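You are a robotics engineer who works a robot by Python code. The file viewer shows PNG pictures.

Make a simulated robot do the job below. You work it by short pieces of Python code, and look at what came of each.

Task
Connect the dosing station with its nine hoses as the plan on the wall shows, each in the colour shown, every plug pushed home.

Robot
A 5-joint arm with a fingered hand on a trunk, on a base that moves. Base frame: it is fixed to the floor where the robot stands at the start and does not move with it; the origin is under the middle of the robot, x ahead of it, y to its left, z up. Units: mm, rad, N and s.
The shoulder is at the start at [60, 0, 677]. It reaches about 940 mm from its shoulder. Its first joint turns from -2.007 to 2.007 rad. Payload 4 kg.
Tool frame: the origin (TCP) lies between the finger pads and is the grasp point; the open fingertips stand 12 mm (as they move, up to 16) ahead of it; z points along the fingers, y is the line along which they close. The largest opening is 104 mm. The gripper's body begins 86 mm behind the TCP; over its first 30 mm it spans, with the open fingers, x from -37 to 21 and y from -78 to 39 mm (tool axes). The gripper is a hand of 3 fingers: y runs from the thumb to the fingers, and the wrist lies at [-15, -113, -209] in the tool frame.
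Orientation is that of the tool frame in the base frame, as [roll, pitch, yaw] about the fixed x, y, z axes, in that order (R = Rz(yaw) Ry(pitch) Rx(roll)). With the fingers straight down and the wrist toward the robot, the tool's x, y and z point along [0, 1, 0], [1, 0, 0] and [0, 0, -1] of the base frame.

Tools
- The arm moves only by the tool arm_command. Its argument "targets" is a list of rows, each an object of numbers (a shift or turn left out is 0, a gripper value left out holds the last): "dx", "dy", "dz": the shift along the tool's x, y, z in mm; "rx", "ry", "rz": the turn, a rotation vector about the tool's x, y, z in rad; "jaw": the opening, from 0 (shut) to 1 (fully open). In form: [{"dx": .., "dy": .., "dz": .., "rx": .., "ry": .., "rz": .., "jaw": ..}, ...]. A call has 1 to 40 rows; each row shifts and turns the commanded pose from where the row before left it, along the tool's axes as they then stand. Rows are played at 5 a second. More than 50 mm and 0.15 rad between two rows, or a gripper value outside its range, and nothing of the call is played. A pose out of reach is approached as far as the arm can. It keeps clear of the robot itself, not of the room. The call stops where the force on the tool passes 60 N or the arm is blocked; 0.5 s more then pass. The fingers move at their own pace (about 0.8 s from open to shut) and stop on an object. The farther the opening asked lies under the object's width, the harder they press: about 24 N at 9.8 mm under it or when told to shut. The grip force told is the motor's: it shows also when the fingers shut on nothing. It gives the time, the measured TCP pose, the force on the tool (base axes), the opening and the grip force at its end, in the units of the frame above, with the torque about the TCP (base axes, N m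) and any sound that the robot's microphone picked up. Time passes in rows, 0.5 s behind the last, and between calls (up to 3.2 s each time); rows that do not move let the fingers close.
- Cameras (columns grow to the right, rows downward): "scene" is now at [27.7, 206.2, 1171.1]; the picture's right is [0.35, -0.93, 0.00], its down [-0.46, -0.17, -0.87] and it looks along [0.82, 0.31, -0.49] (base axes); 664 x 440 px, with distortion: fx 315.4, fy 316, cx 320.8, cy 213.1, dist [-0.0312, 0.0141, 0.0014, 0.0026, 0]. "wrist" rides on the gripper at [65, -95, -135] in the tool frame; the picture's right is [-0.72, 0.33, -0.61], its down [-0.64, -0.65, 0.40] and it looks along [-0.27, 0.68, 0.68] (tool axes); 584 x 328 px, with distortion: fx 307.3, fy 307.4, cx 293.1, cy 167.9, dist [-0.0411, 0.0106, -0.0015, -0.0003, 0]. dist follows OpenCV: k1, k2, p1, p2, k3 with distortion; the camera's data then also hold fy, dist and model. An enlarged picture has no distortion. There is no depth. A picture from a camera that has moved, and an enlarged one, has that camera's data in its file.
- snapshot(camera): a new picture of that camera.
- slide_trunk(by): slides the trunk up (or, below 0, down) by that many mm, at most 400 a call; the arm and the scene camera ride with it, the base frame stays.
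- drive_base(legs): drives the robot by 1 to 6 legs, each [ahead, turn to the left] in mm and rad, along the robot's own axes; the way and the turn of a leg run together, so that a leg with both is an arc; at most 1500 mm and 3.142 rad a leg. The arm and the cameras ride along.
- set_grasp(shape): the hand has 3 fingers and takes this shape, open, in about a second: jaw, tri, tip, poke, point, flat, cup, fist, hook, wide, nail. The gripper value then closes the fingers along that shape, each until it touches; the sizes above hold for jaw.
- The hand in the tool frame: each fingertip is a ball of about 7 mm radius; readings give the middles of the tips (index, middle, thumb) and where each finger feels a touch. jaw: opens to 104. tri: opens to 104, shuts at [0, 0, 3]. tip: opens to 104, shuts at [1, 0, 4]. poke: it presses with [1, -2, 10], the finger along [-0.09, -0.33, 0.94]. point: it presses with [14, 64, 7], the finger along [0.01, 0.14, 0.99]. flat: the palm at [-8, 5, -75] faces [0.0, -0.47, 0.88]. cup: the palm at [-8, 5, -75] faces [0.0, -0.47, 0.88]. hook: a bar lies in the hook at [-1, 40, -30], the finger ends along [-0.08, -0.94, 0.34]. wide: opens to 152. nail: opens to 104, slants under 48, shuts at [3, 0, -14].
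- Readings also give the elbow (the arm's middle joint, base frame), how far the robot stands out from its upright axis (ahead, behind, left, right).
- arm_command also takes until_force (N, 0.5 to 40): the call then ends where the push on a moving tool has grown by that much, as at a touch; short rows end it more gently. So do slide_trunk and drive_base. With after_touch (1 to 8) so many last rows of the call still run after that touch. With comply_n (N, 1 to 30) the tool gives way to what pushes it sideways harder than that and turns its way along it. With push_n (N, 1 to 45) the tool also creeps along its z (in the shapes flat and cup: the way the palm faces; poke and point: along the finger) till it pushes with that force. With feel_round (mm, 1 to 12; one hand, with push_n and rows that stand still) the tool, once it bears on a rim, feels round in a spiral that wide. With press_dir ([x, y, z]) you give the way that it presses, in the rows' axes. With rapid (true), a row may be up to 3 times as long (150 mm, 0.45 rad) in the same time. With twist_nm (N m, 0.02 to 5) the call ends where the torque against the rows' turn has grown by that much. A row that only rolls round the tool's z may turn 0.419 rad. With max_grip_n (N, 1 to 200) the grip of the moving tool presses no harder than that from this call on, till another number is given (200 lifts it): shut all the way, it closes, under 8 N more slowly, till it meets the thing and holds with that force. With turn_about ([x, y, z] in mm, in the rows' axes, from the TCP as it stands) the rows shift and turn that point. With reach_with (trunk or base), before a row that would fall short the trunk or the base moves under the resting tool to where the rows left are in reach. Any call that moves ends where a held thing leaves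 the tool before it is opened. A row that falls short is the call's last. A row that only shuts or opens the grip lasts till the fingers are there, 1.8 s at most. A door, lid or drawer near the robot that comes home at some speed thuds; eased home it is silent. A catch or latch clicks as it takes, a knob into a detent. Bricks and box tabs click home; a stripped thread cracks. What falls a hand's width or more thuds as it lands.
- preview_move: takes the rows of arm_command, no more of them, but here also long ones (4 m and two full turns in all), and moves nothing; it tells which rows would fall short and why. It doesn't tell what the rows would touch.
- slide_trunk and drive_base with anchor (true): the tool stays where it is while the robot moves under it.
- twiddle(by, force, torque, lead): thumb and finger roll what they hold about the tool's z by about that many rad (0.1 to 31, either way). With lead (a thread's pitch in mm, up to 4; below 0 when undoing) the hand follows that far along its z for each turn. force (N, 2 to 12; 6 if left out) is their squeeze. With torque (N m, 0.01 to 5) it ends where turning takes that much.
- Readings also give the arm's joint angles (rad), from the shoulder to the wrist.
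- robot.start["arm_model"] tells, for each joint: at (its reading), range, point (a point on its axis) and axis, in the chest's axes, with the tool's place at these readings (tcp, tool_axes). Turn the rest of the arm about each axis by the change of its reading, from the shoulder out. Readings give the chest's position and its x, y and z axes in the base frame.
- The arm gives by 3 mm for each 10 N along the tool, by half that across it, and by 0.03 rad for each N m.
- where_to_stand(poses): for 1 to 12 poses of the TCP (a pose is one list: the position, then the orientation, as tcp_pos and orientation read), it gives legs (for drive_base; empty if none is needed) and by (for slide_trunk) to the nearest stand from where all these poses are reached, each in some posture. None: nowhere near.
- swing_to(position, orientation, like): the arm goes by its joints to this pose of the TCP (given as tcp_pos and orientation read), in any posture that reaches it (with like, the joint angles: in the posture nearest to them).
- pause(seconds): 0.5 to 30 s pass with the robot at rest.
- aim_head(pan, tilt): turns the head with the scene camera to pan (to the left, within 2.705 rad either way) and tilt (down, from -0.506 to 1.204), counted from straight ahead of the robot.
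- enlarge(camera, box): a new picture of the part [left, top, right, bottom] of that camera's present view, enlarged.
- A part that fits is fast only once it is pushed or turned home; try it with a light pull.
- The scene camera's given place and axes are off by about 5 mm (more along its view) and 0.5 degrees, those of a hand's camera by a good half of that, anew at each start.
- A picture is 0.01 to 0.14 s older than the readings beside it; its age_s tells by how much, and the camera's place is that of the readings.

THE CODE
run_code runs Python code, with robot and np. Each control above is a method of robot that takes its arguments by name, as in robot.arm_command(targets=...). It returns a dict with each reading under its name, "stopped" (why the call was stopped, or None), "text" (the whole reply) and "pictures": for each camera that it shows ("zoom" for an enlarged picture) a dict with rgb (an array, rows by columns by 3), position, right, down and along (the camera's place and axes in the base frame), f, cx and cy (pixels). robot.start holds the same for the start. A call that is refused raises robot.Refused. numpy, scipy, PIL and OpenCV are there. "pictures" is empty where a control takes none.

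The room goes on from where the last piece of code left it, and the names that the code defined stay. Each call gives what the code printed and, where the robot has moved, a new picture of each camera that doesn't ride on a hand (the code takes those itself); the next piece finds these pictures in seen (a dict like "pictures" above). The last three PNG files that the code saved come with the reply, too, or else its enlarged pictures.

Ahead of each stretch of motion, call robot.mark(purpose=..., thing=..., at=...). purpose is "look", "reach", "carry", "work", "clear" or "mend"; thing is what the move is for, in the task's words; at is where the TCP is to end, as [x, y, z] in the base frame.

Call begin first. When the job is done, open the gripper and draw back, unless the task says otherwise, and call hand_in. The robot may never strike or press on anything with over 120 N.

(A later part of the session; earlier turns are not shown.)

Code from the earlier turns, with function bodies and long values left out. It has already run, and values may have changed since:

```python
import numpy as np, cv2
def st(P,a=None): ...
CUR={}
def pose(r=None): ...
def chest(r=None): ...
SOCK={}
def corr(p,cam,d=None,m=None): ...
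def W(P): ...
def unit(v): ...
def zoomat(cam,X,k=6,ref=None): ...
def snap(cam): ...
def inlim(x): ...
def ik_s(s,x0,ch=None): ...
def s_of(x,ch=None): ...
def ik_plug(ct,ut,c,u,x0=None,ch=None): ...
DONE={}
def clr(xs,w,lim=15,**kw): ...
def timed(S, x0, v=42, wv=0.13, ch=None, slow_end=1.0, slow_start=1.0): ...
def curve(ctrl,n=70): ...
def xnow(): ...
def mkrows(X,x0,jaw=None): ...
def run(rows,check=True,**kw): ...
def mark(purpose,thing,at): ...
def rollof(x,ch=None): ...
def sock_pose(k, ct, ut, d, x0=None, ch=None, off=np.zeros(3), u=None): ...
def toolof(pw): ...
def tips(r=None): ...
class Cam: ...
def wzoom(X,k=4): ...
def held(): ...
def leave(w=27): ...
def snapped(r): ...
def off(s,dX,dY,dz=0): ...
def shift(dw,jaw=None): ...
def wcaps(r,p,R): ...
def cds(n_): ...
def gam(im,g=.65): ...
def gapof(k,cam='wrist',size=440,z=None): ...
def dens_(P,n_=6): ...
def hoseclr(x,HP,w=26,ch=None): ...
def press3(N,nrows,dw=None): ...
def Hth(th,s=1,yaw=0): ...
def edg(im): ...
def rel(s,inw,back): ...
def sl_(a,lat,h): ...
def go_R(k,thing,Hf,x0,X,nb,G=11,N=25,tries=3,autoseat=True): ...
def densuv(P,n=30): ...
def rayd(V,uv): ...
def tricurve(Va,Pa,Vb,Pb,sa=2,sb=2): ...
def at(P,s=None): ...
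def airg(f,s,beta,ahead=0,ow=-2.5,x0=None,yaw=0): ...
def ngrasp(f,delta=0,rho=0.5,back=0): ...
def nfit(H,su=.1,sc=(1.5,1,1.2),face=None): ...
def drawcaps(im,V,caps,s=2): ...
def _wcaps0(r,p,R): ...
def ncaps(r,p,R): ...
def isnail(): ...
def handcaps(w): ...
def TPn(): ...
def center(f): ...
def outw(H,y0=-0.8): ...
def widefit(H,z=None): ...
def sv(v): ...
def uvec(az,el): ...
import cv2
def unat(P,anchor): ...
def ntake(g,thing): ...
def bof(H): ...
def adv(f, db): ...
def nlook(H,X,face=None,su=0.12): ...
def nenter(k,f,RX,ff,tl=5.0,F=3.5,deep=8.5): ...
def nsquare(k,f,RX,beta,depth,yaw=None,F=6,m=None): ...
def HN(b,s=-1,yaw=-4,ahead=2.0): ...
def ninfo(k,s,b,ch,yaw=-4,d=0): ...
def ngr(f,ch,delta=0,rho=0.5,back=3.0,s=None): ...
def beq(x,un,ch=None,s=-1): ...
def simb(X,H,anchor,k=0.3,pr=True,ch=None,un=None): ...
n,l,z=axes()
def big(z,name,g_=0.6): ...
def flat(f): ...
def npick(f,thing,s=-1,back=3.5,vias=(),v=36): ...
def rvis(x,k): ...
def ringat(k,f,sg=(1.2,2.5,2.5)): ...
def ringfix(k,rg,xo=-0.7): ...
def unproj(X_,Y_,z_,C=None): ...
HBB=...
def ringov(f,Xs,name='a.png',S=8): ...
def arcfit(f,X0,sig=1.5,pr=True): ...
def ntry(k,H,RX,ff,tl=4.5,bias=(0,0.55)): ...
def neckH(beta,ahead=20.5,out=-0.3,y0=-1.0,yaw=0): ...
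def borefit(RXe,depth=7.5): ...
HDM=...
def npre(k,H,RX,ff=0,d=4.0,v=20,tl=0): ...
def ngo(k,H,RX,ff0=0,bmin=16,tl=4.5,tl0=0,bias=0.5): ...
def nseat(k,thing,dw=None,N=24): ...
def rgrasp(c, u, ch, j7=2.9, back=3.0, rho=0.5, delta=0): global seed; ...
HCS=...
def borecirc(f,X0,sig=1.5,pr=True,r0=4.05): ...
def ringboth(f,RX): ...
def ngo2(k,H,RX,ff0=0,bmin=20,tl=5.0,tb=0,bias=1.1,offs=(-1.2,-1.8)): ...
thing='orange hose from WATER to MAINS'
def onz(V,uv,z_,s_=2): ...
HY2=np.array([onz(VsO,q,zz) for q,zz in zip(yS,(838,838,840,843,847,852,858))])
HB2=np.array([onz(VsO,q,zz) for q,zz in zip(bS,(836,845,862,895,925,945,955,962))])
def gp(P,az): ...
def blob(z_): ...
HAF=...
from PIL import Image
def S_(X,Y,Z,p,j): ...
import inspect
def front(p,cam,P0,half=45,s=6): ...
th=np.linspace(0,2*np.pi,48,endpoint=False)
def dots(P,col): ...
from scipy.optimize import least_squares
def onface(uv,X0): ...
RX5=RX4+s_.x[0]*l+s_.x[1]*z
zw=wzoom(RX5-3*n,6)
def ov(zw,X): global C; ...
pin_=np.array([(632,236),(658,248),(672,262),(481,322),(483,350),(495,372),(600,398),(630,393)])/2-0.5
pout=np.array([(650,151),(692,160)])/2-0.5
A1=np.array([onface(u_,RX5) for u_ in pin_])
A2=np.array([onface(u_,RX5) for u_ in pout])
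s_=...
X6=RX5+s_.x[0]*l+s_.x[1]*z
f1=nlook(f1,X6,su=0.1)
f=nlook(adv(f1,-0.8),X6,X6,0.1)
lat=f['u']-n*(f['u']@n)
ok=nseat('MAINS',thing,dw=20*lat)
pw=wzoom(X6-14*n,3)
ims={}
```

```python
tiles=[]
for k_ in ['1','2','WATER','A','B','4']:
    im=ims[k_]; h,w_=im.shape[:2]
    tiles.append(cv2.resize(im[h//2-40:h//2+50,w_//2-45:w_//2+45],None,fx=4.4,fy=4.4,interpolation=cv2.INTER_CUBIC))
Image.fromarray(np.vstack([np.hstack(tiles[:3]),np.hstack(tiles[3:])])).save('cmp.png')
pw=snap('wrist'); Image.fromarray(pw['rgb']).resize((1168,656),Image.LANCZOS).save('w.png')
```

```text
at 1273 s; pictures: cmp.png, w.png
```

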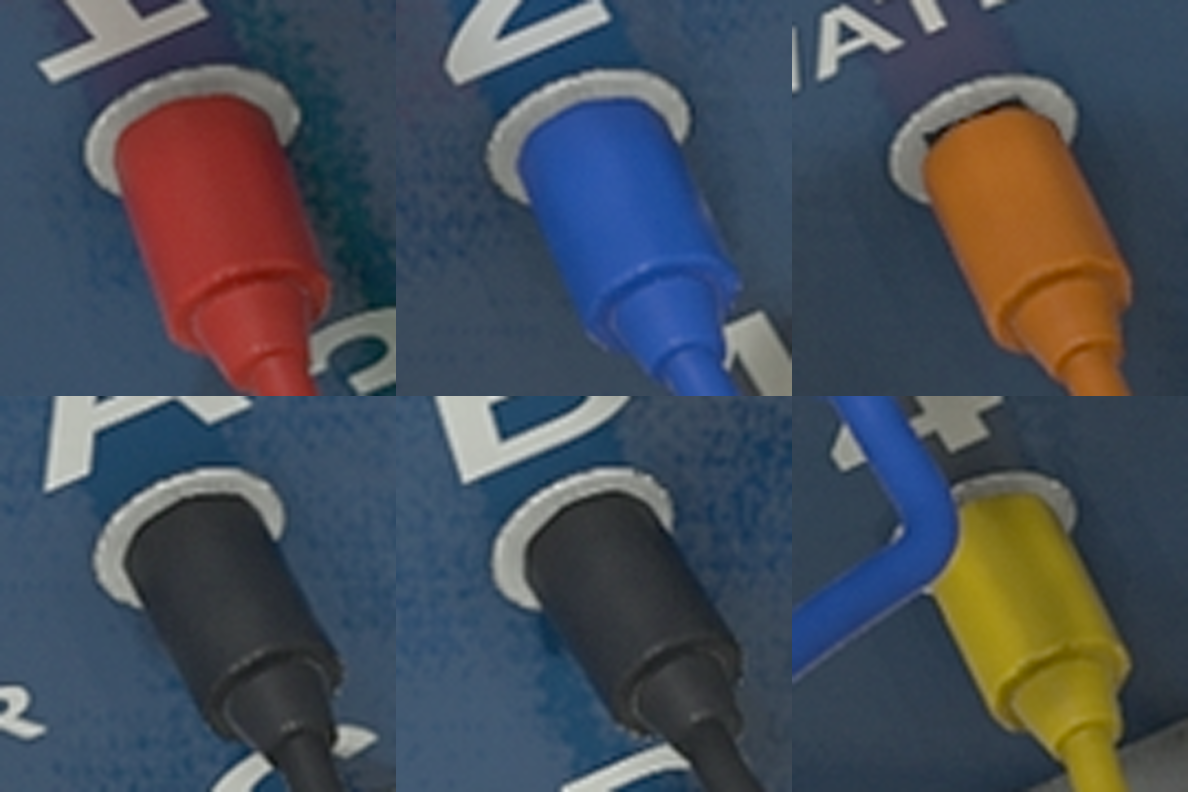

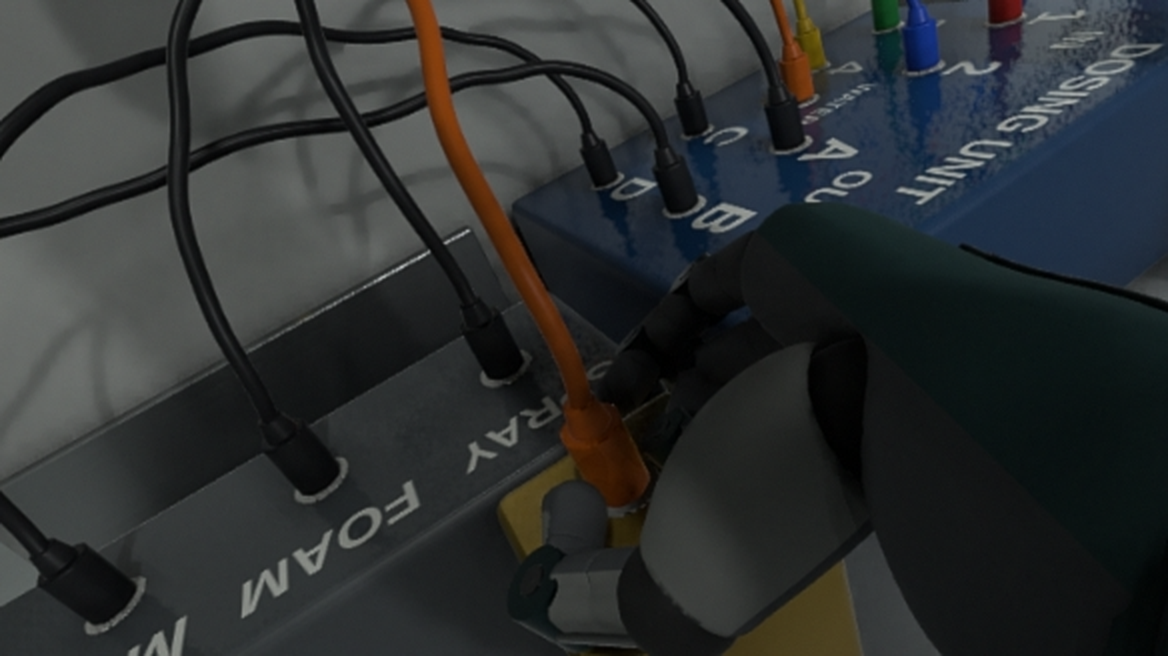

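```python
tiles=[]
for k_ in ['WATER','2','A']:
    im=gapof(k_,'wrist')
    zz=wzoom(SOCK[k_]-8*n,6); im=gam(zz['rgb'],0.7); h,w_=im.shape[:2]
    Cw=Cam(corr(zz,'wrist')); q=Cw.pr((SOCK[k_]-8*n)[None,:]); q=np.asarray(q[0] if isinstance(q,tuple) else q)[0]
    x_,y_=int(q[0]),int(q[1])
    im=cv2.copyMakeBorder(im,100,100,100,100,cv2.BORDER_CONSTANT)
    tiles.append(cv2.resize(im[y_+100-90:y_+100+90,x_+100-70:x_+100+70],None,fx=3,fy=3,interpolation=cv2.INTER_CUBIC))
Image.fromarray(np.hstack(tiles)).save('cmp.png')
```

```text
WATER gap to SOCK 3.4 to ring 2.9 [54] 0.93 ring [-0.5  1.6  0.4] 35 36
2 gap to SOCK 1.7 to ring 1.6 [48] 1.0 ring [-0.1  2.2 -0.1] 42 62
A gap to SOCK 1.2 to ring 0.9 [44] 0.96 ring [-0.2  1.7  0.3] 42 62
at 1273 s; pictures: cmp.png
```

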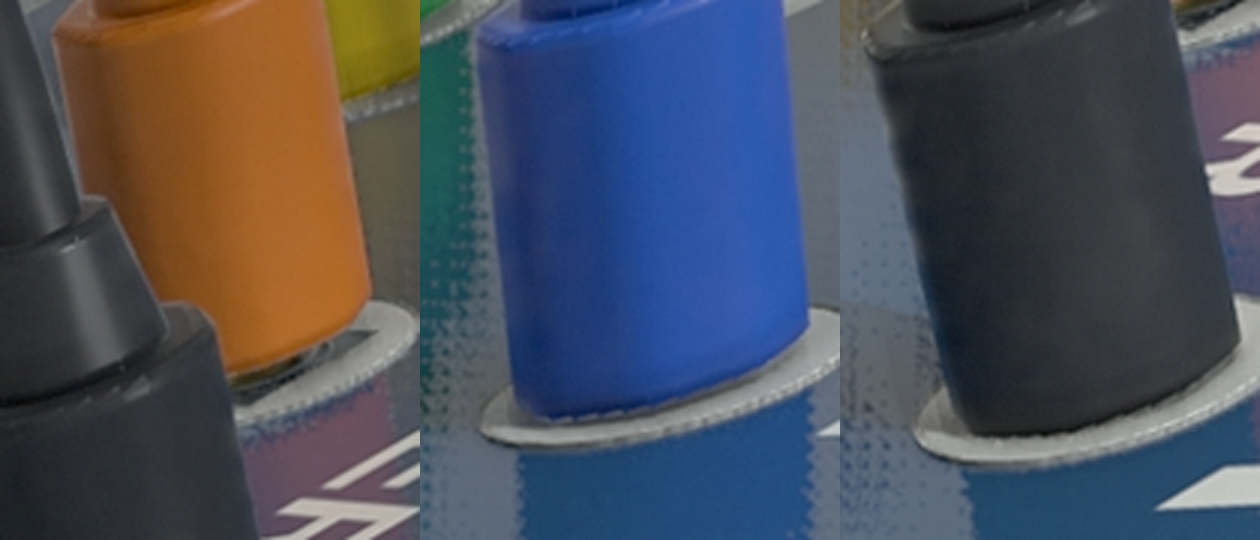

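```python
print(cds('neckH')); print(cds('borefit')[:600]); print(cds('press3')); print(cds('tug')); print(cds('sock_pose')[:600])
print('HB2',np.round(HB2).tolist()); print('HY2',np.round(HY2).tolist())
zs=zoomat('scene',SOCK['WATER']-70*n,3)
Cs=Cam(corr(zs,'scene'))
im=cv2.resize(gam(zs['rgb'],0.8),None,fx=2,fy=2,interpolation=cv2.INTER_CUBIC)
def prj(C_,P):
    q=C_.pr(np.atleast_2d(P)); return np.asarray(q[0] if isinstance(q,tuple) else q)[:,:2]
for HP,col in [(HAF,(255,0,0)),(HCS,(0,255,0)),(HDM,(0,255,255)),(HBB,(255,0,255)),(HY2,(255,255,255)),(HB2,(255,128,0))]:
    for u_ in prj(Cs,np.array([W(p) for p in dens_(HP)])): cv2.circle(im,(int(2*u_[0]+1),int(2*u_[1]+1)),1,col,-1)
Image.fromarray(im).save('s.png')
```

```text
neckH: Hth beta -1 yaw C3 'ut' [] =>ut; unit np .cross ut build_list0 (0, 1, 0) list_extend C2 C1 =>n_; n_ np .sign n_ 2 [] C1 *= =>n_; dict TPn C0 np .array 0 y0 0 build_list3 C1 + ahead, ut * + out, n_ * + ut ('ct', 'ut') C2 return_value 


borefit: _borefit RXe, depth C2 =>f; f 'ring' [] 'X' [] =>X_; unit f 'c' [] f 'cam' [] .C - C1 =>v; f 'c' [] 25.2 0.5 f 'err' [] 0 [] * - f 'u' [] * + =>mouth; st mouth, X_ - C1 1 None binary_slice 0 0.2 build_list2 - =>e; st v C1 1 None binary_slice =>vv; -0.85 e, vv @ * vv, vv @ / =>d; f 'c' [] d, v * + f 'c' =>; f 'pose' [] unpack_seque =>p, R; R .T f 'c' [] p - @ f 'ct' =>; st f 'c' [] 25.2 f 'u' [] * + X_ - C1 f 'err' =>; print '   slid %.1f' d % outw f, f 'ct' [] 1 [] ('y0',) C2 'y %.1f' f 'ct' [] 1 [] % f 'err' [] .round 1 C1 C4 f return_value 


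press3: pose C0 unpack_seque =>p, R; R .T axes C0 0 [] @ get_iter v swap build_list0 swap get_iter for_iter =>v; float v C1 list_append jump_backwar end_for =>d; =>v; dw pop_jump_if_ shift dw C1 jump_forward build_list0 range nrows C1 get_iter _ swap build_list0 swap get_iter for_iter =>_; dict C0 list_append jump_backwar end_for swap =>_; + =>rows; run rows False N, d 200 ('check', 'push_n', 'press_dir', 'max_grip_n') C5 =>r; tips C0 r return_value swap swap =>v; reraise swap swap =>_; reraise 


tug: pose C0 unpack_seque =>p, R; R .T unary_negati axes C0 0 [] @ get_iter v swap build_list0 swap get_iter for_iter =>v; float v C1 list_append jump_backwar end_for =>dn; =>v; run range nrows C1 get_iter i swap build_list0 swap get_iter for_iter =>i; dict C0 list_append jump_backwar end_for swap =>i; False N, dn ('check', 'push_n', 'press_dir') C4 =>r; tips C0 print '    pull' round float np .array r 'force' [] C1 axes C0 0 [] @ C1 1 C2 C2 r return_value swap swap =>v; reraise swap swap =>i; reraise 


sock_pose: axes C0 0 [] =>n; u pop_jump_if_ n jump_forward u =>u; ik_plug ct, ut SOCK k [] off + n, d * - u 12 * - u, x0 ch C6 return_value 


HB2 [[670.0, 7.0, 836.0], [664.0, -8.0, 845.0], [663.0, -25.0, 862.0], [671.0, -42.0, 895.0], [686.0, -60.0, 925.0], [711.0, -76.0, 945.0], [731.0, -97.0, 955.0], [746.0, -123.0, 962.0]]
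HY2 [[707.0, 50.0, 838.0], [690.0, 24.0, 838.0], [676.0, -3.0, 840.0], [673.0, -29.0, 843.0], [673.0, -58.0, 847.0], [676.0, -84.0, 852.0], [687.0, -112.0, 858.0]]
at 1273 s; pictures: s.png
```

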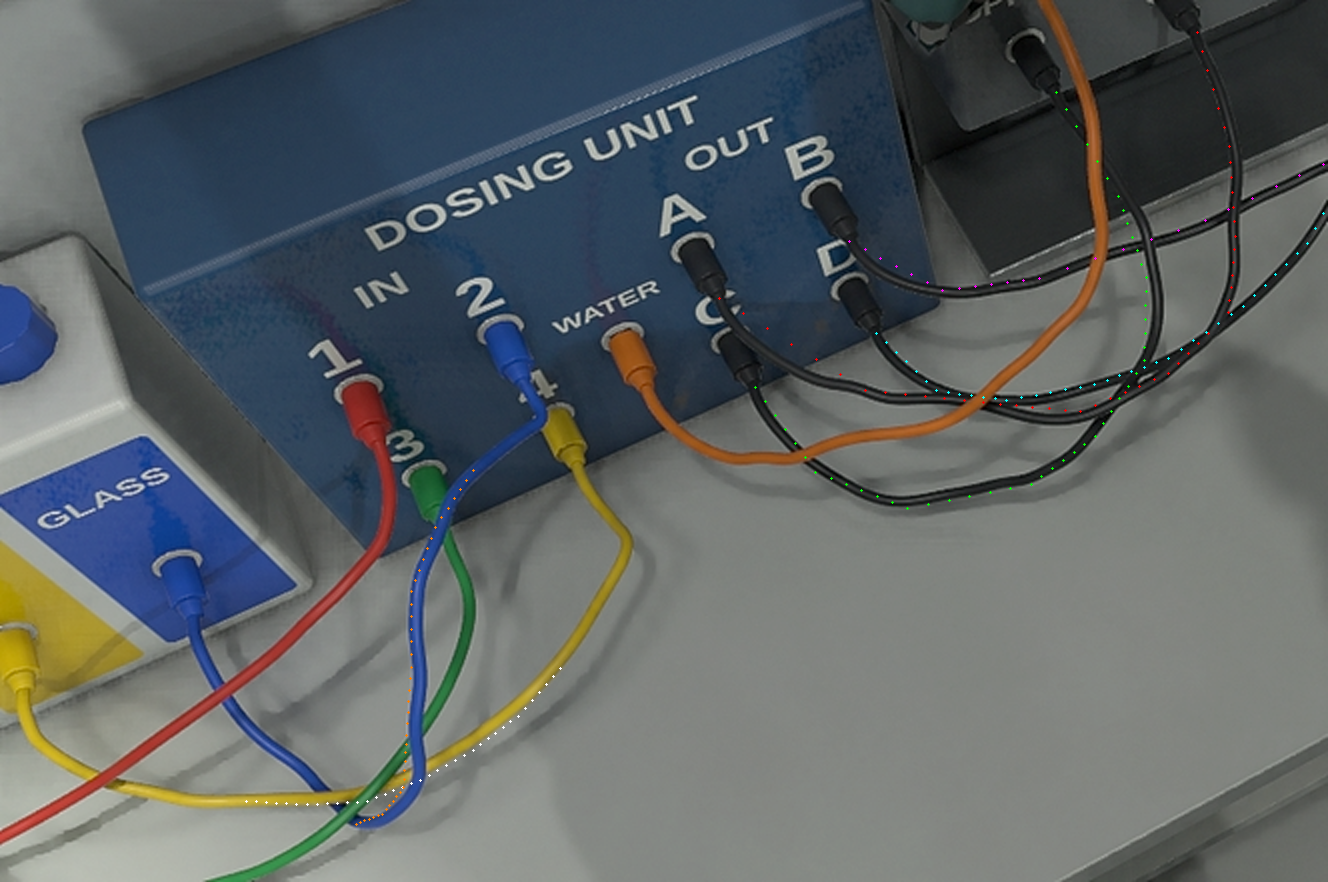

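```python
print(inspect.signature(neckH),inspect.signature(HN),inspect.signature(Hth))
S_W=st(SOCK['WATER']); print(S_W.round(1),[ (k_,st(SOCK[k_]).round(0)) for k_ in ['2','A','4','C']])
def pl(k_): 
    s=st(SOCK[k_]); return np.array([s+[-2,0,0],s+[-26,0,0]])
OB={'p2':(pl('2'),5.4),'pA':(pl('A'),5.4),'p4':(pl('4'),5.4),'pC':(pl('C'),5.4),
 'hB':(np.array([[785,-160,966],[757,-158,965],[746,-123,962],[731,-97,955],[711,-76,945],[686,-60,925]]),0),
 'hA':(np.array([[785,-260,966],[745,-266,962],[715,-290,952],[700,-312,946],[685,-355,925]]),0),
 'hY':(np.array([[785,-160,881],[745,-162,877],[718,-165,870],[700,-145,863],[687,-112,858]]),0),
 'hC':(np.array(HCS),0),
 'hO':(np.array([[765,-210,921],[745,-213,920],[715,-232,922],[695,-262,930],[675,-320,945],[672,-380,975],[690,-420,1030],[720,-440,1080],[770,-445,1099]]),0)}
def obclr(x,w,ch=None):
    o={}
    for nm,(HP,ex) in OB.items():
        d,n_=hoseclr(x,HP,w,ch or chest())[0]; o[nm]=(round(d-ex,1),n_)
    return {k_:v for k_,v in o.items() if v[0]<15}
def neckH2(beta,s,ahead=20.5,yaw=0):
    H0=neckH(beta,ahead)
    if s==-1: return H0
    Hs=HN(beta,s,0,0); ut=Hs['ut']
    return dict(ct=H0['ct']-ahead*H0['ut']+ahead*ut,ut=ut)
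ch=chest()
for s_ in (-1,1):
    for b in (10,20,28,33,40,48,56):
        Hn=neckH2(b,s_)
        try:
            xs,e=sock_pose('WATER',Hn['ct'],Hn['ut'],1.0,np.array([-0.9,1.0,1.4,0.3,2.0*s_]),ch=ch)
            print(s_,b,xs.round(2),inlim(xs),round(e,2),'roll',round(rollof(xs,ch)),clr([xs],10,10),obclr(xs,12),obclr(xs,24))
        except Exception as e: print(s_,b,'ERR',e)
```

```text
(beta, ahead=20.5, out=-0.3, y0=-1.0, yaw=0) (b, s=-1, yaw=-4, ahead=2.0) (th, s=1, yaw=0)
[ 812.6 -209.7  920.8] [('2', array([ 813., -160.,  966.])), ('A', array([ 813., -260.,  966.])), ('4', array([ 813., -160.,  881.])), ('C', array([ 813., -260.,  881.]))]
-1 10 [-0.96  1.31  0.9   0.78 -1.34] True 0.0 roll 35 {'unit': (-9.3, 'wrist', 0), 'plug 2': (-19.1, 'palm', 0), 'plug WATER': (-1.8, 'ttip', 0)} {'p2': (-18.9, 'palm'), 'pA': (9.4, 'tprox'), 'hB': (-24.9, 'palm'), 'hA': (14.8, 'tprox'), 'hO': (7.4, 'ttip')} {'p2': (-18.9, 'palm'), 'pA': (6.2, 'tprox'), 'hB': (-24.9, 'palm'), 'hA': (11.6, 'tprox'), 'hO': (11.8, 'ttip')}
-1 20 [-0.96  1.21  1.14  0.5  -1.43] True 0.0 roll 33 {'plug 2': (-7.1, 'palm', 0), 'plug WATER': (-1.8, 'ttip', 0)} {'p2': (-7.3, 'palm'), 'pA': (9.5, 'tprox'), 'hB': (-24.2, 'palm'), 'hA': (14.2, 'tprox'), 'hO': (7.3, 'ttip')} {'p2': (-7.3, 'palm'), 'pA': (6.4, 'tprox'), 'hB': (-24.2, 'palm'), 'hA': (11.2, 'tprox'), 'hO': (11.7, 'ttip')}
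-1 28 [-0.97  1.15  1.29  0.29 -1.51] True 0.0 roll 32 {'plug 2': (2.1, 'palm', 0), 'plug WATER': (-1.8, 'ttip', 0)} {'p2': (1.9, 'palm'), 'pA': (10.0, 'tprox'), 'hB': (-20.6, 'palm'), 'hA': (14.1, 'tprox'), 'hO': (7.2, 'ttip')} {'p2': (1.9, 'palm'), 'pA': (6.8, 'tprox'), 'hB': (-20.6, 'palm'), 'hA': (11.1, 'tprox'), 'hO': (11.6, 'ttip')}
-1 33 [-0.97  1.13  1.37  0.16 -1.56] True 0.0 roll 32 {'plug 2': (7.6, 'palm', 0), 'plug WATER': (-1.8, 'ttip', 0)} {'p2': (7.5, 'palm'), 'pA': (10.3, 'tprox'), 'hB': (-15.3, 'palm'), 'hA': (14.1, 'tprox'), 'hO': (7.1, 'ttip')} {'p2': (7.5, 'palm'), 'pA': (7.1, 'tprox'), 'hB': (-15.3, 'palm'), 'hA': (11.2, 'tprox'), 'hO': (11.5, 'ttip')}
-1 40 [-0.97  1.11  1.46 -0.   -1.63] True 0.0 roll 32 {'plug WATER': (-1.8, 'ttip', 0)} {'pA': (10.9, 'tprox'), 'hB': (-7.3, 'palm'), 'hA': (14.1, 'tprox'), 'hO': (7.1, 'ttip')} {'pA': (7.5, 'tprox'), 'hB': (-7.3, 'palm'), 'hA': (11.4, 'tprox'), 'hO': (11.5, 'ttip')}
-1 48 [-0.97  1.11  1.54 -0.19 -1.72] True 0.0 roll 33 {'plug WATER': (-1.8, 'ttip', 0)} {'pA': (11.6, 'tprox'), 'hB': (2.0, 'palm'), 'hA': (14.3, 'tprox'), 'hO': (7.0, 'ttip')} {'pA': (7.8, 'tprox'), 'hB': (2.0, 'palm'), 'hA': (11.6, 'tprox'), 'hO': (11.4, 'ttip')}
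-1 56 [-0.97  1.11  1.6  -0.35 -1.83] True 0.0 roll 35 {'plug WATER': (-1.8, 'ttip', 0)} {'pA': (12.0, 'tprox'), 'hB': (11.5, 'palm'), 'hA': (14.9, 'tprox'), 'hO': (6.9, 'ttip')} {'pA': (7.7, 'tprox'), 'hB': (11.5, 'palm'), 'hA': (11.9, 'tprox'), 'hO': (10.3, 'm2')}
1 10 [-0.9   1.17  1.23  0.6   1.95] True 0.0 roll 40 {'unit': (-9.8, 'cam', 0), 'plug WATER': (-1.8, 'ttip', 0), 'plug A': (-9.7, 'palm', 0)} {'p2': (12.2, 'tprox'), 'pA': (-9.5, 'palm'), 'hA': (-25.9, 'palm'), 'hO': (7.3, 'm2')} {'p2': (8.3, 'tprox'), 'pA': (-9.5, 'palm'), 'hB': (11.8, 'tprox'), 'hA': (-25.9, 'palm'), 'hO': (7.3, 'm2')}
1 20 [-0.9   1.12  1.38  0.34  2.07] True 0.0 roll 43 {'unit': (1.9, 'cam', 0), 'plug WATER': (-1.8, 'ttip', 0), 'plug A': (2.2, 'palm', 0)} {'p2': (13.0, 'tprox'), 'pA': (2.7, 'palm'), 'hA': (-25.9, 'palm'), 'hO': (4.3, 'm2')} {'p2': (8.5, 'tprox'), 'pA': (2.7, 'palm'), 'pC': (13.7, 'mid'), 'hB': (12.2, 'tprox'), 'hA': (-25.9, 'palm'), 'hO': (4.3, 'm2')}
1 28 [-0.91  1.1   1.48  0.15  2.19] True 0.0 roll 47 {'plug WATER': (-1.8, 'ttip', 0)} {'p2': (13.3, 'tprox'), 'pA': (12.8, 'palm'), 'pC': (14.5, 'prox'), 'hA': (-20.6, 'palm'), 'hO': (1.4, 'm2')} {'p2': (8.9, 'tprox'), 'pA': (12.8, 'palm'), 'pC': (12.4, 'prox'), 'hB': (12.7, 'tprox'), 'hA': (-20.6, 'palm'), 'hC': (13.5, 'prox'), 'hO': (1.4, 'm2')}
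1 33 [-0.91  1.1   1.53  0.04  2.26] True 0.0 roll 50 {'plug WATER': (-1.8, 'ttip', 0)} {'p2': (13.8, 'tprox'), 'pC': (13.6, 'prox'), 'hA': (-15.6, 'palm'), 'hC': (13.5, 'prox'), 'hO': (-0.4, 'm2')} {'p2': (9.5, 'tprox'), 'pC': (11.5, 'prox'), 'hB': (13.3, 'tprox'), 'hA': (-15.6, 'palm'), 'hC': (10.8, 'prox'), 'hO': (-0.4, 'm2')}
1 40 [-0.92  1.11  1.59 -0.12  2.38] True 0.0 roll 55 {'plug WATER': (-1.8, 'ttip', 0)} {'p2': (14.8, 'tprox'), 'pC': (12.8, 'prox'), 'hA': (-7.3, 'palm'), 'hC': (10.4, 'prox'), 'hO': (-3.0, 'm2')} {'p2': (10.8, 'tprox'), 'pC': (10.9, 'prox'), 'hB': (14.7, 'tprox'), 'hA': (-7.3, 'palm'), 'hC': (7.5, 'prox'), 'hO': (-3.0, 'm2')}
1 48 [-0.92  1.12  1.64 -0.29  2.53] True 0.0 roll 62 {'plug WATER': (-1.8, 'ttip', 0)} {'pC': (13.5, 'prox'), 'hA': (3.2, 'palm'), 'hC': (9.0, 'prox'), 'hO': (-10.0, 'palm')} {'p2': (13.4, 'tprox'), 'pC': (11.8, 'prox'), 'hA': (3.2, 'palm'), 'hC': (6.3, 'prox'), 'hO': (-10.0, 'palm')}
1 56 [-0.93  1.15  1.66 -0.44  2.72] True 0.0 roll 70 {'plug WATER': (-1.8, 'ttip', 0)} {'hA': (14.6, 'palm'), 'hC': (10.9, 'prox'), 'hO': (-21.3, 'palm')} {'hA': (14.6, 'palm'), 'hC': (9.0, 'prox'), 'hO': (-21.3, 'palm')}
at 1273 s; pictures: none, as the robot has not moved
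```

```python
def tile(k_,cam='wrist',mm=19,px=290):
    P=SOCK[k_]-8*n
    zz=wzoom(P,6) if cam=='wrist' else zoomat('scene',P,6)
    im=gam(zz['rgb'],0.65)
    Cw=Cam(corr(zz,cam)); q=prj(Cw,P)[0]
    v=P-Cw.C; sc=np.linalg.norm(prj(Cw,P+unit(np.cross(v,n)))[0]-q)
    h_=mm*sc
    M=np.array([[px/(2*h_),0,px/2-q[0]*px/(2*h_)],[0,px/(2*h_),px/2-q[1]*px/(2*h_)]])
    t=cv2.warpAffine(im,M,(px,px),flags=cv2.INTER_CUBIC)
    cv2.putText(t,k_,(4,18),0,0.6,(255,255,255),2)
    return t
T=[]
for k_ in ['1','2','3','4','WATER','A','B','C','D','SPRAY','FOAM','MOP']:
    try: T.append(tile(k_))
    except Exception as e: print(k_,e); T.append(np.zeros((290,290,3),np.uint8))
Image.fromarray(np.vstack([np.hstack(T[i:i+4]) for i in (0,4,8)])).save('cmp.png')
```

```text
at 1273 s; pictures: cmp.png
```

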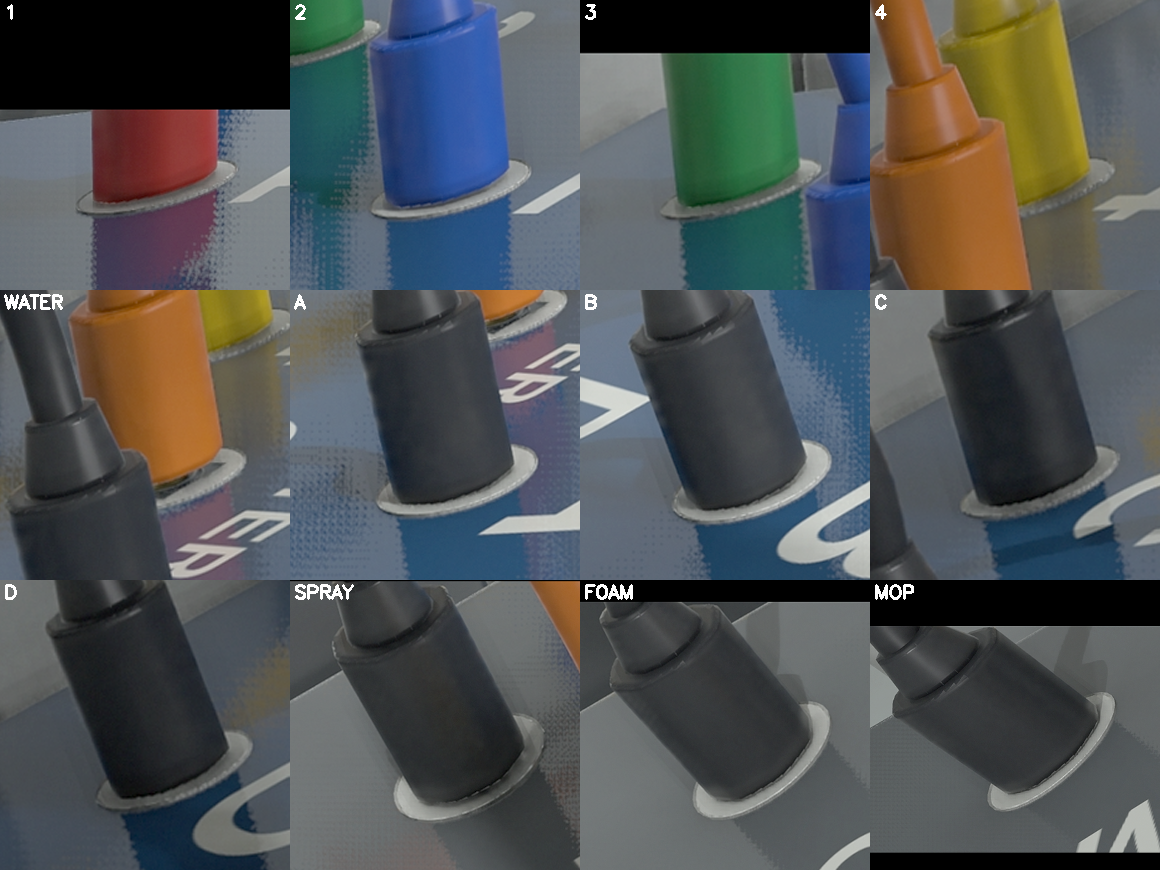

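```python
ch=chest()
res={}
for b in (42,46,50):
  for yw in (-6,0,6):
    Hn=neckH(b,20.5,yaw=yw)
    xs,e=sock_pose('WATER',Hn['ct'],Hn['ut'],0.0,np.array([-0.97,1.1,1.5,-0.1,-1.7]),ch=ch)
    res[b,yw]=xs
    print(b,yw,xs.round(2),'roll',round(rollof(xs,ch)),obclr(xs,10),clr([xs],10,10))
xs=res[46,0]; ss=s_of(xs); print(st(ss[:3]).round(1),ss[3:].round(2))
for d in [(0,0,60),(-20,0,60),(-20,10,60),(-20,-10,60),(-30,5,50),(-10,15,60),(-10,5,60),(-40,0,40)]:
    o={}
    for a in np.linspace(0,1.6,14):
        x=ik_s(off(ss,*(a*np.array(d))),xs)
        for k_,v in obclr(x,24).items():
            if v[0]<o.get(k_,(99,))[0]: o[k_]=(v[0],v[1],round(a,1))
    print(d,o)
```

```text
42 -6 [-0.97  1.12  1.42  0.08 -1.76] roll 37 {'pA': (10.4, 'tprox'), 'hB': (-4.2, 'palm'), 'hO': (8.1, 'ttip')} {'plug WATER': (-1.8, 'ttip', 0)}
42 0 [-0.97  1.11  1.48 -0.05 -1.66] roll 32 {'pA': (11.2, 'tprox'), 'hB': (-5.9, 'palm'), 'hA': (14.4, 'tprox'), 'hO': (7.2, 'ttip')} {'plug WATER': (-1.8, 'ttip', 0)}
42 6 [-0.97  1.11  1.52 -0.17 -1.55] roll 27 {'p2': (14.4, 'palm'), 'pA': (13.3, 'tprox'), 'hB': (-8.0, 'palm'), 'hA': (14.1, 'tprox'), 'hO': (6.2, 'ttip')} {'plug WATER': (-1.9, 'ttip', 0)}
46 -6 [-0.97  1.11  1.47 -0.01 -1.8 ] roll 38 {'pA': (10.7, 'tprox'), 'hB': (0.5, 'palm'), 'hO': (8.1, 'ttip')} {'plug WATER': (-1.8, 'ttip', 0)}
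46 0 [-0.97  1.11  1.52 -0.14 -1.7 ] roll 33 {'pA': (11.6, 'tprox'), 'hB': (-1.2, 'palm'), 'hA': (14.5, 'tprox'), 'hO': (7.1, 'ttip')} {'plug WATER': (-1.8, 'ttip', 0)}
46 6 [-0.97  1.11  1.56 -0.26 -1.59] roll 27 {'pA': (13.8, 'tprox'), 'hB': (-3.5, 'palm'), 'hA': (14.2, 'tprox'), 'hO': (6.1, 'ttip')} {'plug WATER': (-1.9, 'ttip', 0)}
50 -6 [-0.97  1.11  1.5  -0.09 -1.86] roll 39 {'pA': (11.0, 'tprox'), 'hB': (5.3, 'palm'), 'hO': (8.1, 'ttip')} {'plug WATER': (-1.8, 'ttip', 0)}
50 0 [-0.97  1.11  1.55 -0.23 -1.75] roll 33 {'pA': (11.9, 'tprox'), 'hB': (3.5, 'palm'), 'hA': (14.7, 'tprox'), 'hO': (7.1, 'ttip')} {'plug WATER': (-1.8, 'ttip', 0)}
50 6 [-0.97  1.11  1.59 -0.35 -1.63] roll 27 {'pA': (14.2, 'tprox'), 'hB': (1.0, 'palm'), 'hA': (14.4, 'tprox'), 'hO': (6.1, 'ttip')} {'plug WATER': (-1.9, 'ttip', 0)}
[ 792.1 -213.2  913.5] [ 2.48 -1.7 ]
(0, 0, 60) {'pA': (-1.5, 'tprox', np.float64(0.4)), 'hB': (-6.1, 'prox', np.float64(0.9)), 'hA': (3.7, 'tprox', np.float64(0.4)), 'hO': (12.0, 'ttip', np.float64(0.0)), 'p2': (5.7, 'm1', np.float64(0.6))}
(-20, 0, 60) {'pA': (1.4, 'tprox', np.float64(0.2)), 'hB': (-1.2, 'palm', np.float64(0.0)), 'hA': (4.8, 'tprox', np.float64(0.4)), 'hO': (9.5, 'tip', np.float64(0.2)), 'p2': (14.2, 'm1', np.float64(0.5))}
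(-20, 10, 60) {'pA': (3.3, 'tprox', np.float64(0.2)), 'hB': (-2.4, 'm1', np.float64(0.5)), 'hA': (7.2, 'tprox', np.float64(0.2)), 'hO': (11.6, 'tip', np.float64(0.2)), 'p2': (12.0, 'm1', np.float64(0.5))}
(-20, -10, 60) {'pA': (-0.4, 'tprox', np.float64(0.2)), 'hB': (-1.2, 'palm', np.float64(0.0)), 'hA': (1.5, 'tprox', np.float64(0.4)), 'hO': (7.6, 'tip', np.float64(0.2))}
(-30, 5, 50) {'pA': (4.4, 'tprox', np.float64(0.2)), 'hB': (-1.2, 'palm', np.float64(0.0)), 'hA': (6.8, 'tprox', np.float64(0.4)), 'hO': (9.1, 'tip', np.float64(0.2))}
(-10, 15, 60) {'pA': (3.3, 'tprox', np.float64(0.2)), 'hB': (-8.2, 'mid', np.float64(1.0)), 'hA': (8.2, 'tprox', np.float64(0.2)), 'hO': (12.0, 'ttip', np.float64(0.0)), 'p2': (5.7, 'm1', np.float64(0.6))}
(-10, 5, 60) {'pA': (1.2, 'tprox', np.float64(0.2)), 'hB': (-4.1, 'prox', np.float64(0.9)), 'hA': (5.8, 'tprox', np.float64(0.2)), 'hO': (11.9, 'tip', np.float64(0.2)), 'p2': (8.4, 'm1', np.float64(0.6))}
(-40, 0, 40) {'pA': (5.9, 'tprox', np.float64(0.1)), 'hB': (-1.2, 'palm', np.float64(0.0)), 'hA': (6.2, 'tprox', np.float64(0.4)), 'hO': (6.6, 'tip', np.float64(0.4))}
at 1273 s; pictures: none, as the robot has not moved
```

```python
Hn=neckH(47,20.5,yaw=-2)
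xs,e=sock_pose('WATER',Hn['ct'],Hn['ut'],2.0,res[46,0],ch=ch)
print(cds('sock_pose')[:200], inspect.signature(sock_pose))
ss=s_of(xs); print(st(ss[:3]).round(1),ss[3:].round(2))
x0,s0,s1=leave(); print(st(s0[:3]).round(1),s0[3:].round(2),st(s1[:3]).round(1))
d=np.array([-30,5,50.])
ctrl=[s0,s1,S_(745,-370,1125,2.7,-1.85),S_(722,-235,1060,2.52,-1.76),off(ss,*(1.3*d)),off(ss,*(0.42*d))]
X=timed(curve(ctrl,90),x0,v=32,wv=0.12)
print(len(X),clr(X,25,12),all(inlim(x) for x in X))
o={}
for i,x in enumerate(X):
    for k_,v in obclr(x,25).items():
        if v[0]<o.get(k_,(99,))[0]: o[k_]=(v[0],v[1],i)
print(o)
for x in X: 
    s_=s_of(x); print(st(s_[:3]).round(0),s_[3:].round(2))
```

```text
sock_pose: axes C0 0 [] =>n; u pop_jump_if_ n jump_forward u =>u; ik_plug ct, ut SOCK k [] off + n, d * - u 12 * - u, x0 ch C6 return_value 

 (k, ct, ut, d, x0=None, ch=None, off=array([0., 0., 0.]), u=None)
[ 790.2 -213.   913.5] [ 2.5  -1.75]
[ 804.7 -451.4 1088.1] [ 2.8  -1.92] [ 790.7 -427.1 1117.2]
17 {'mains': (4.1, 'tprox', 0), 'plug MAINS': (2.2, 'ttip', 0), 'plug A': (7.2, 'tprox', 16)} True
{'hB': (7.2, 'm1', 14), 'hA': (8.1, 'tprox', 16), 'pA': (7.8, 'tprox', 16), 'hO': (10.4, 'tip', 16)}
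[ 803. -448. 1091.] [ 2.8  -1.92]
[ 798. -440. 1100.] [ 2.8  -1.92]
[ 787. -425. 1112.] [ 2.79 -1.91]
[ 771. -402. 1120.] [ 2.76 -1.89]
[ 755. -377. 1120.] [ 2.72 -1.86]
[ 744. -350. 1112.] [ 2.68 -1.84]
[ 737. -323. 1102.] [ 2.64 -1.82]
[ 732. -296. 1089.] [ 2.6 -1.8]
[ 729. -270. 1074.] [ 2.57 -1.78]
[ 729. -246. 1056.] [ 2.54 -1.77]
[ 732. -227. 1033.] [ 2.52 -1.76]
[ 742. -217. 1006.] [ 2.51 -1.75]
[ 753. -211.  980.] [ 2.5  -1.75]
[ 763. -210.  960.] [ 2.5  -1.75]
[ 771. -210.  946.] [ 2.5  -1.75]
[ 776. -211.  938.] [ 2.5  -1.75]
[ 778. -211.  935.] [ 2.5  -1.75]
at 1273 s; pictures: none, as the robot has not moved
```

```python
k='WATER'
mark('clear',thing,s1[:3])
rows=mkrows(X,x0,25)
mark('mend','orange plug at WATER',ctrl[-1][:3])
run(rows,False)
g_=gapof('WATER','wrist')
pw=wzoom(SOCK['WATER']-22*n,2.5); big(pw,'w.png',0.8)
```

```text
t 1276.6 stop None tcp [710.4, 377.8, 933.4] st [ 776.2 -212.1  933.4] ori [-2.365, 0.632, -1.812] F [-0.4, -0.5, 0.1] M [0.06, -0.01, 0.01] w 25.8 gf 0.0 q [-0.981  1.033  1.604 -0.14  -1.749] chest [329.6, -194.6, 1277.5]
WATER gap to SOCK 1.9 to ring 1.7 [10] 0.5 ring [-0.2  0.  -0. ] 19 24
at 1277 s; pictures: scene, w.png
```

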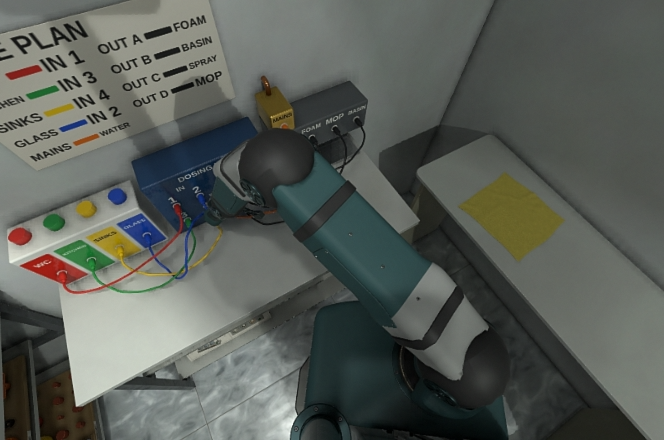

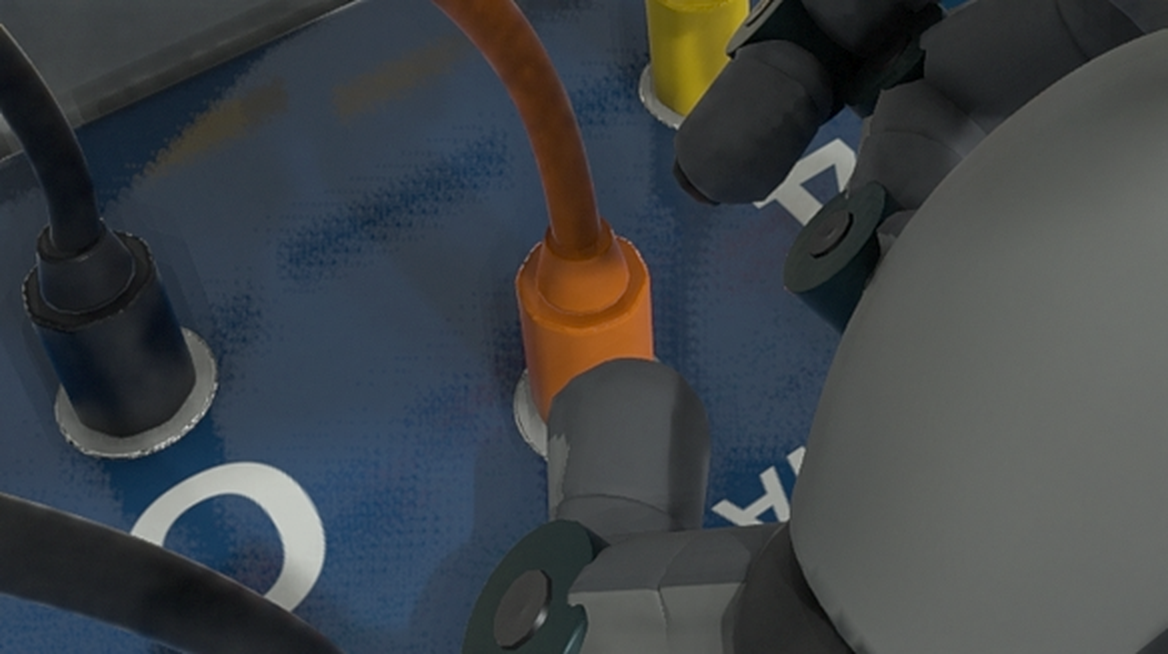

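```python
print(cds('_borefit')[:1500]); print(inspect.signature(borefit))
zw=wzoom(SOCK['WATER']-18*n,4)
Cw=Cam(corr(zw,'wrist'))
caps=wcaps(CUR,*toolof(zw)) if False else []
im=cv2.resize(gam(zw['rgb'],0.8),None,fx=2,fy=2,interpolation=cv2.INTER_CUBIC)
def circ(P,r): return P+r*(np.cos(th)[:,None]*l+np.sin(th)[:,None]*z)
for P,col in [(circ(SOCK['WATER'],11.02),(0,255,255)),(circ(SOCK['WATER']-25.6*n,8.4),(0,255,0))]:
    for u_ in prj(Cw,P): cv2.circle(im,(int(2*u_[0]+1),int(2*u_[1]+1)),1,col,-1)
Image.fromarray(im).save('w.png')
```

```text
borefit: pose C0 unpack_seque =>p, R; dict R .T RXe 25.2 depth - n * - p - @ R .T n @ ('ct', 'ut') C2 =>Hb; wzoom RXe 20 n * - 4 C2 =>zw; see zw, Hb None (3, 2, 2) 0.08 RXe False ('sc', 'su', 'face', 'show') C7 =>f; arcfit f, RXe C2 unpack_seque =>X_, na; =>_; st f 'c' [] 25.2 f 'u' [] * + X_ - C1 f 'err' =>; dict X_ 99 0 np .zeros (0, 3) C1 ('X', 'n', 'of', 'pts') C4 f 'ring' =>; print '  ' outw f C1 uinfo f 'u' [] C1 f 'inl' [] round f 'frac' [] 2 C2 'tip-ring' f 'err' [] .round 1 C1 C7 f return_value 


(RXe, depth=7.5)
at 1277 s; pictures: w.png
```

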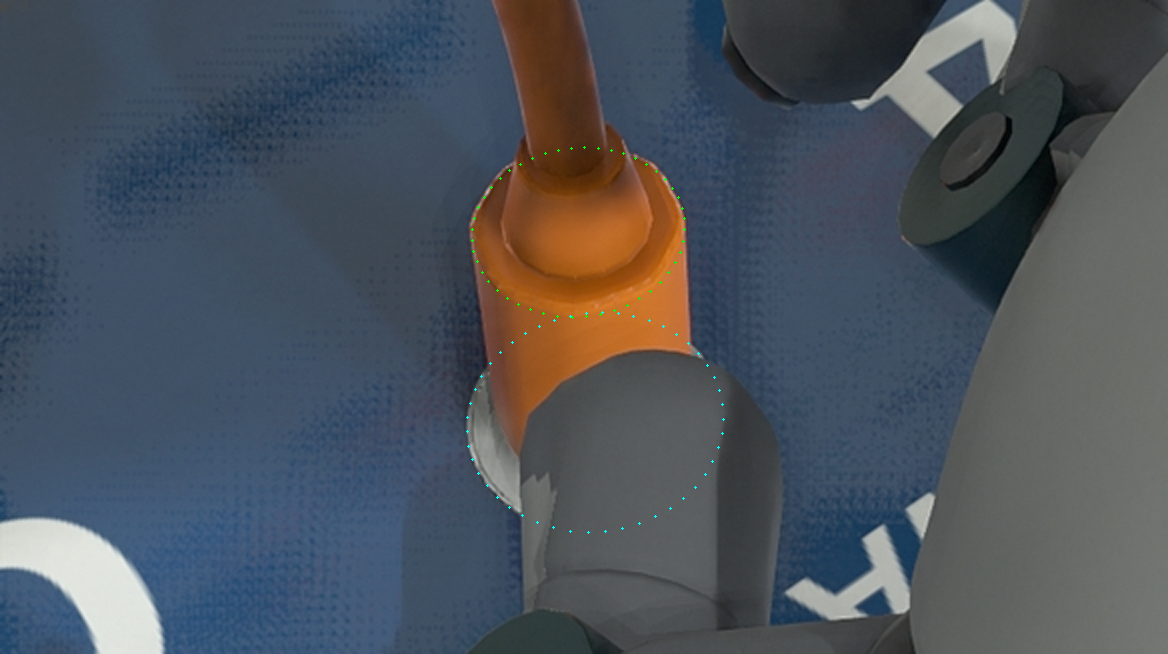

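```python
x0=xnow(); s0=s_of(x0)
xs,e=ik_plug(Hn['ct'],Hn['ut'],SOCK['WATER']-13.8*n,n,xs,ch); ss=s_of(xs)
print(st(s0[:3]).round(1),st(ss[:3]).round(1))
X=timed(curve([s0,0.5*(s0+ss),ss],20),x0,v=9,wv=0.1)
print(len(X),clr(X,25,8),obclr(X[-1],25))
mark('mend','orange plug at WATER',ss[:3])
run(mkrows(X,x0),False,until_force=4)
fb=borefit(SOCK['WATER'],11.4)
big(fb['raw'],'w.png',0.8)
```

```text
[ 776.4 -212.2  933.3] [ 790.4 -212.6  913.5]
7 {'plug A': (4.8, 'tprox', 2), 'plug WATER': (5.4, 'ttip', 6)} {'pA': (7.3, 'tprox'), 'hB': (2.1, 'palm'), 'hA': (11.6, 'tprox'), 'hO': (11.5, 'ttip')}
t 1278.4 stop None tcp [720.1, 387.3, 913.6] st [ 789.7 -211.8  913.6] ori [-2.358, 0.631, -1.81] F [-1.2, -0.2, -0.1] M [0.04, -0.04, 0.01] w 25.8 gf 0.0 q [-0.974  1.107  1.517 -0.126 -1.754] chest [329.7, -194.7, 1277.5]
   arc [-0.   -0.11] 23 of 23 (np.float64(2.0), np.float64(90.0))
   out 1.33 ahead 19.33 beta 46.7 yaw -2.2 az 0.3 el 0.7 [89] 0.97 tip-ring [10.2  0.1  0.5]
   slid 0.2 out 0.90 ahead 17.68 beta 46.7 yaw -2.2 y -1.8 [10.4  0.2  0.4]
at 1278 s; pictures: scene, w.png
```

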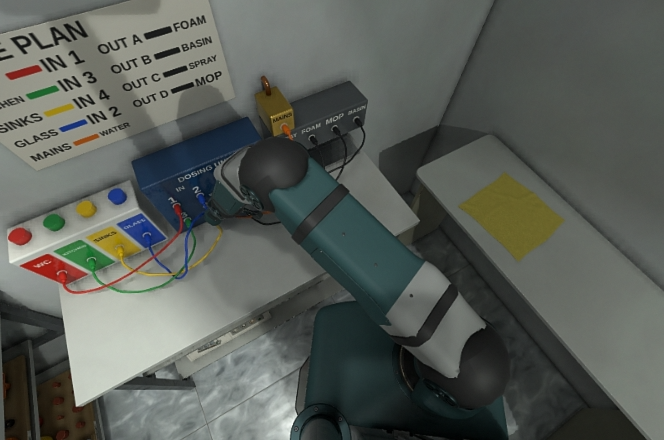

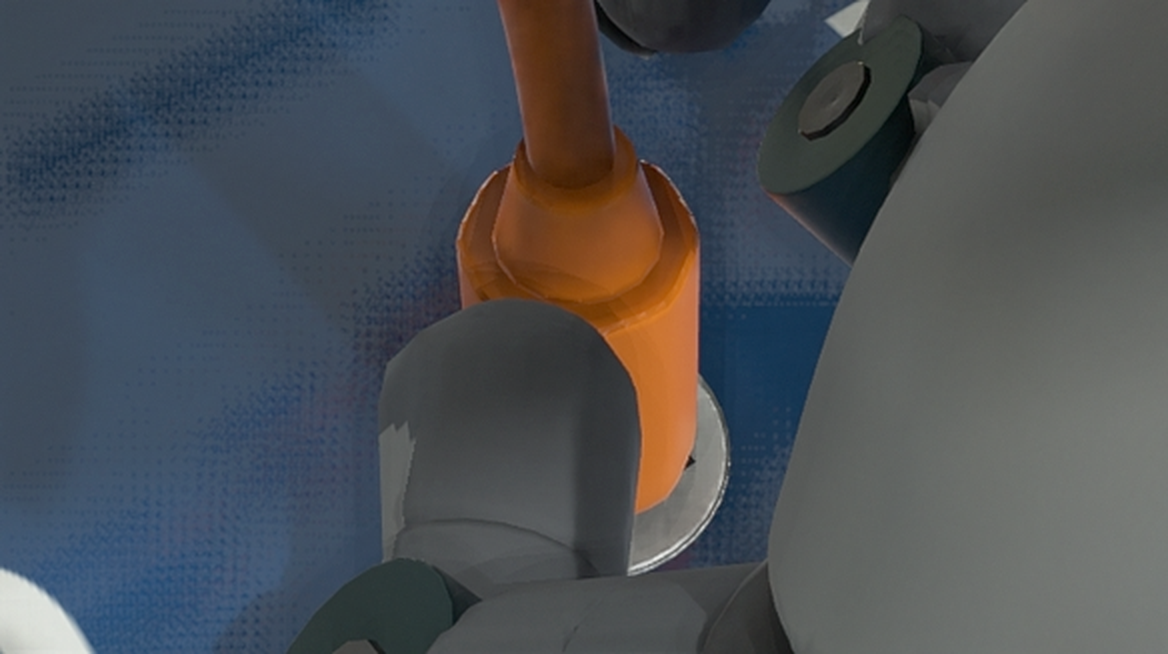

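```python
p_,R_=fb['pose']
dt=fb['ct']-Hn['ct']; dwv=R_@dt
print(dt.round(2),st(dwv).round(2))
assert np.linalg.norm(dt)<3.5
mark('work','orange plug at WATER',pose()[0]+3*n)
rows=shift(dwv)
r=run(rows+[dict(jaw=0.0)],False,max_grip_n=20)
tips()
big(wzoom(SOCK['WATER']-20*n,4),'w0.png',0.8)
```

```text
[ 2.72 -0.13 -1.28] [-2.78 -0.83 -0.81]
t 1280.3 stop None tcp [719.8, 385.7, 913.5] st [ 788.4 -212.8  913.5] ori [-2.36, 0.631, -1.809] F [-2.4, -2.2, -0.4] M [-0.02, -0.02, -0.03] w 1.9 gf 19.6 q [-0.974  1.101  1.531 -0.134 -1.754] chest [329.3, -194.6, 1277.4]
  > touch: [[-1.2, 2.2, -6.1], -, [-1.5, -7.8, -7.3]]
   tips [4.8, 6.8, -11.5] [1.6, -12.5, -13.8] mid [-9.3, -3.8, -51.3]
at 1280 s; pictures: scene, w0.png
```

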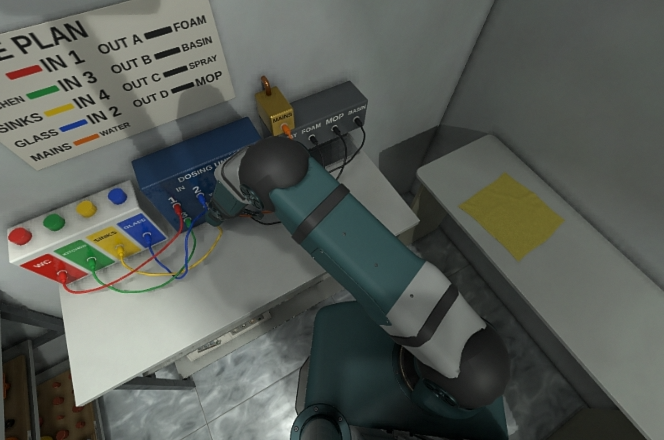

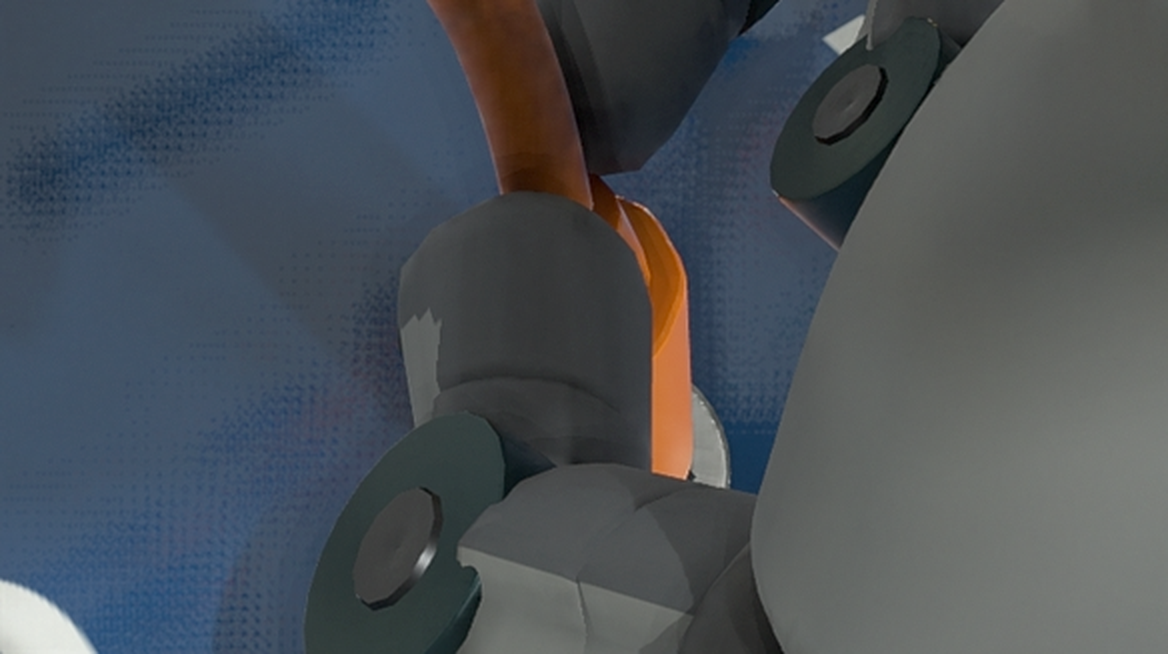

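```python
r=press3(22,7)
print(snapped(r))
big(wzoom(SOCK['WATER']-20*n,4),'w0.png',0.8)
```

```text
t 1281.9 stop None tcp [724.0, 387.1, 911.5] st [ 792.4 -214.6  911.5] ori [-2.361, 0.623, -1.816] F [-13.2, -11.6, 0.9] M [0.07, -0.08, -0.03] w 3.1 gf 23.8 q [-0.969  1.119  1.496 -0.106 -1.752] chest [329.4, -196.5, 1277.4]
  > mean force: [-11.52, -9.94, -0.03]
  > touch: [[0.7, 0.5, -9.4], -, [1.4, -5.6, -15.3]]
   tips [4.0, 6.3, -15.0] [3.8, -10.7, -16.7] mid [-9.0, -2.3, -58.0]
False
at 1282 s; pictures: scene, w0.png
```

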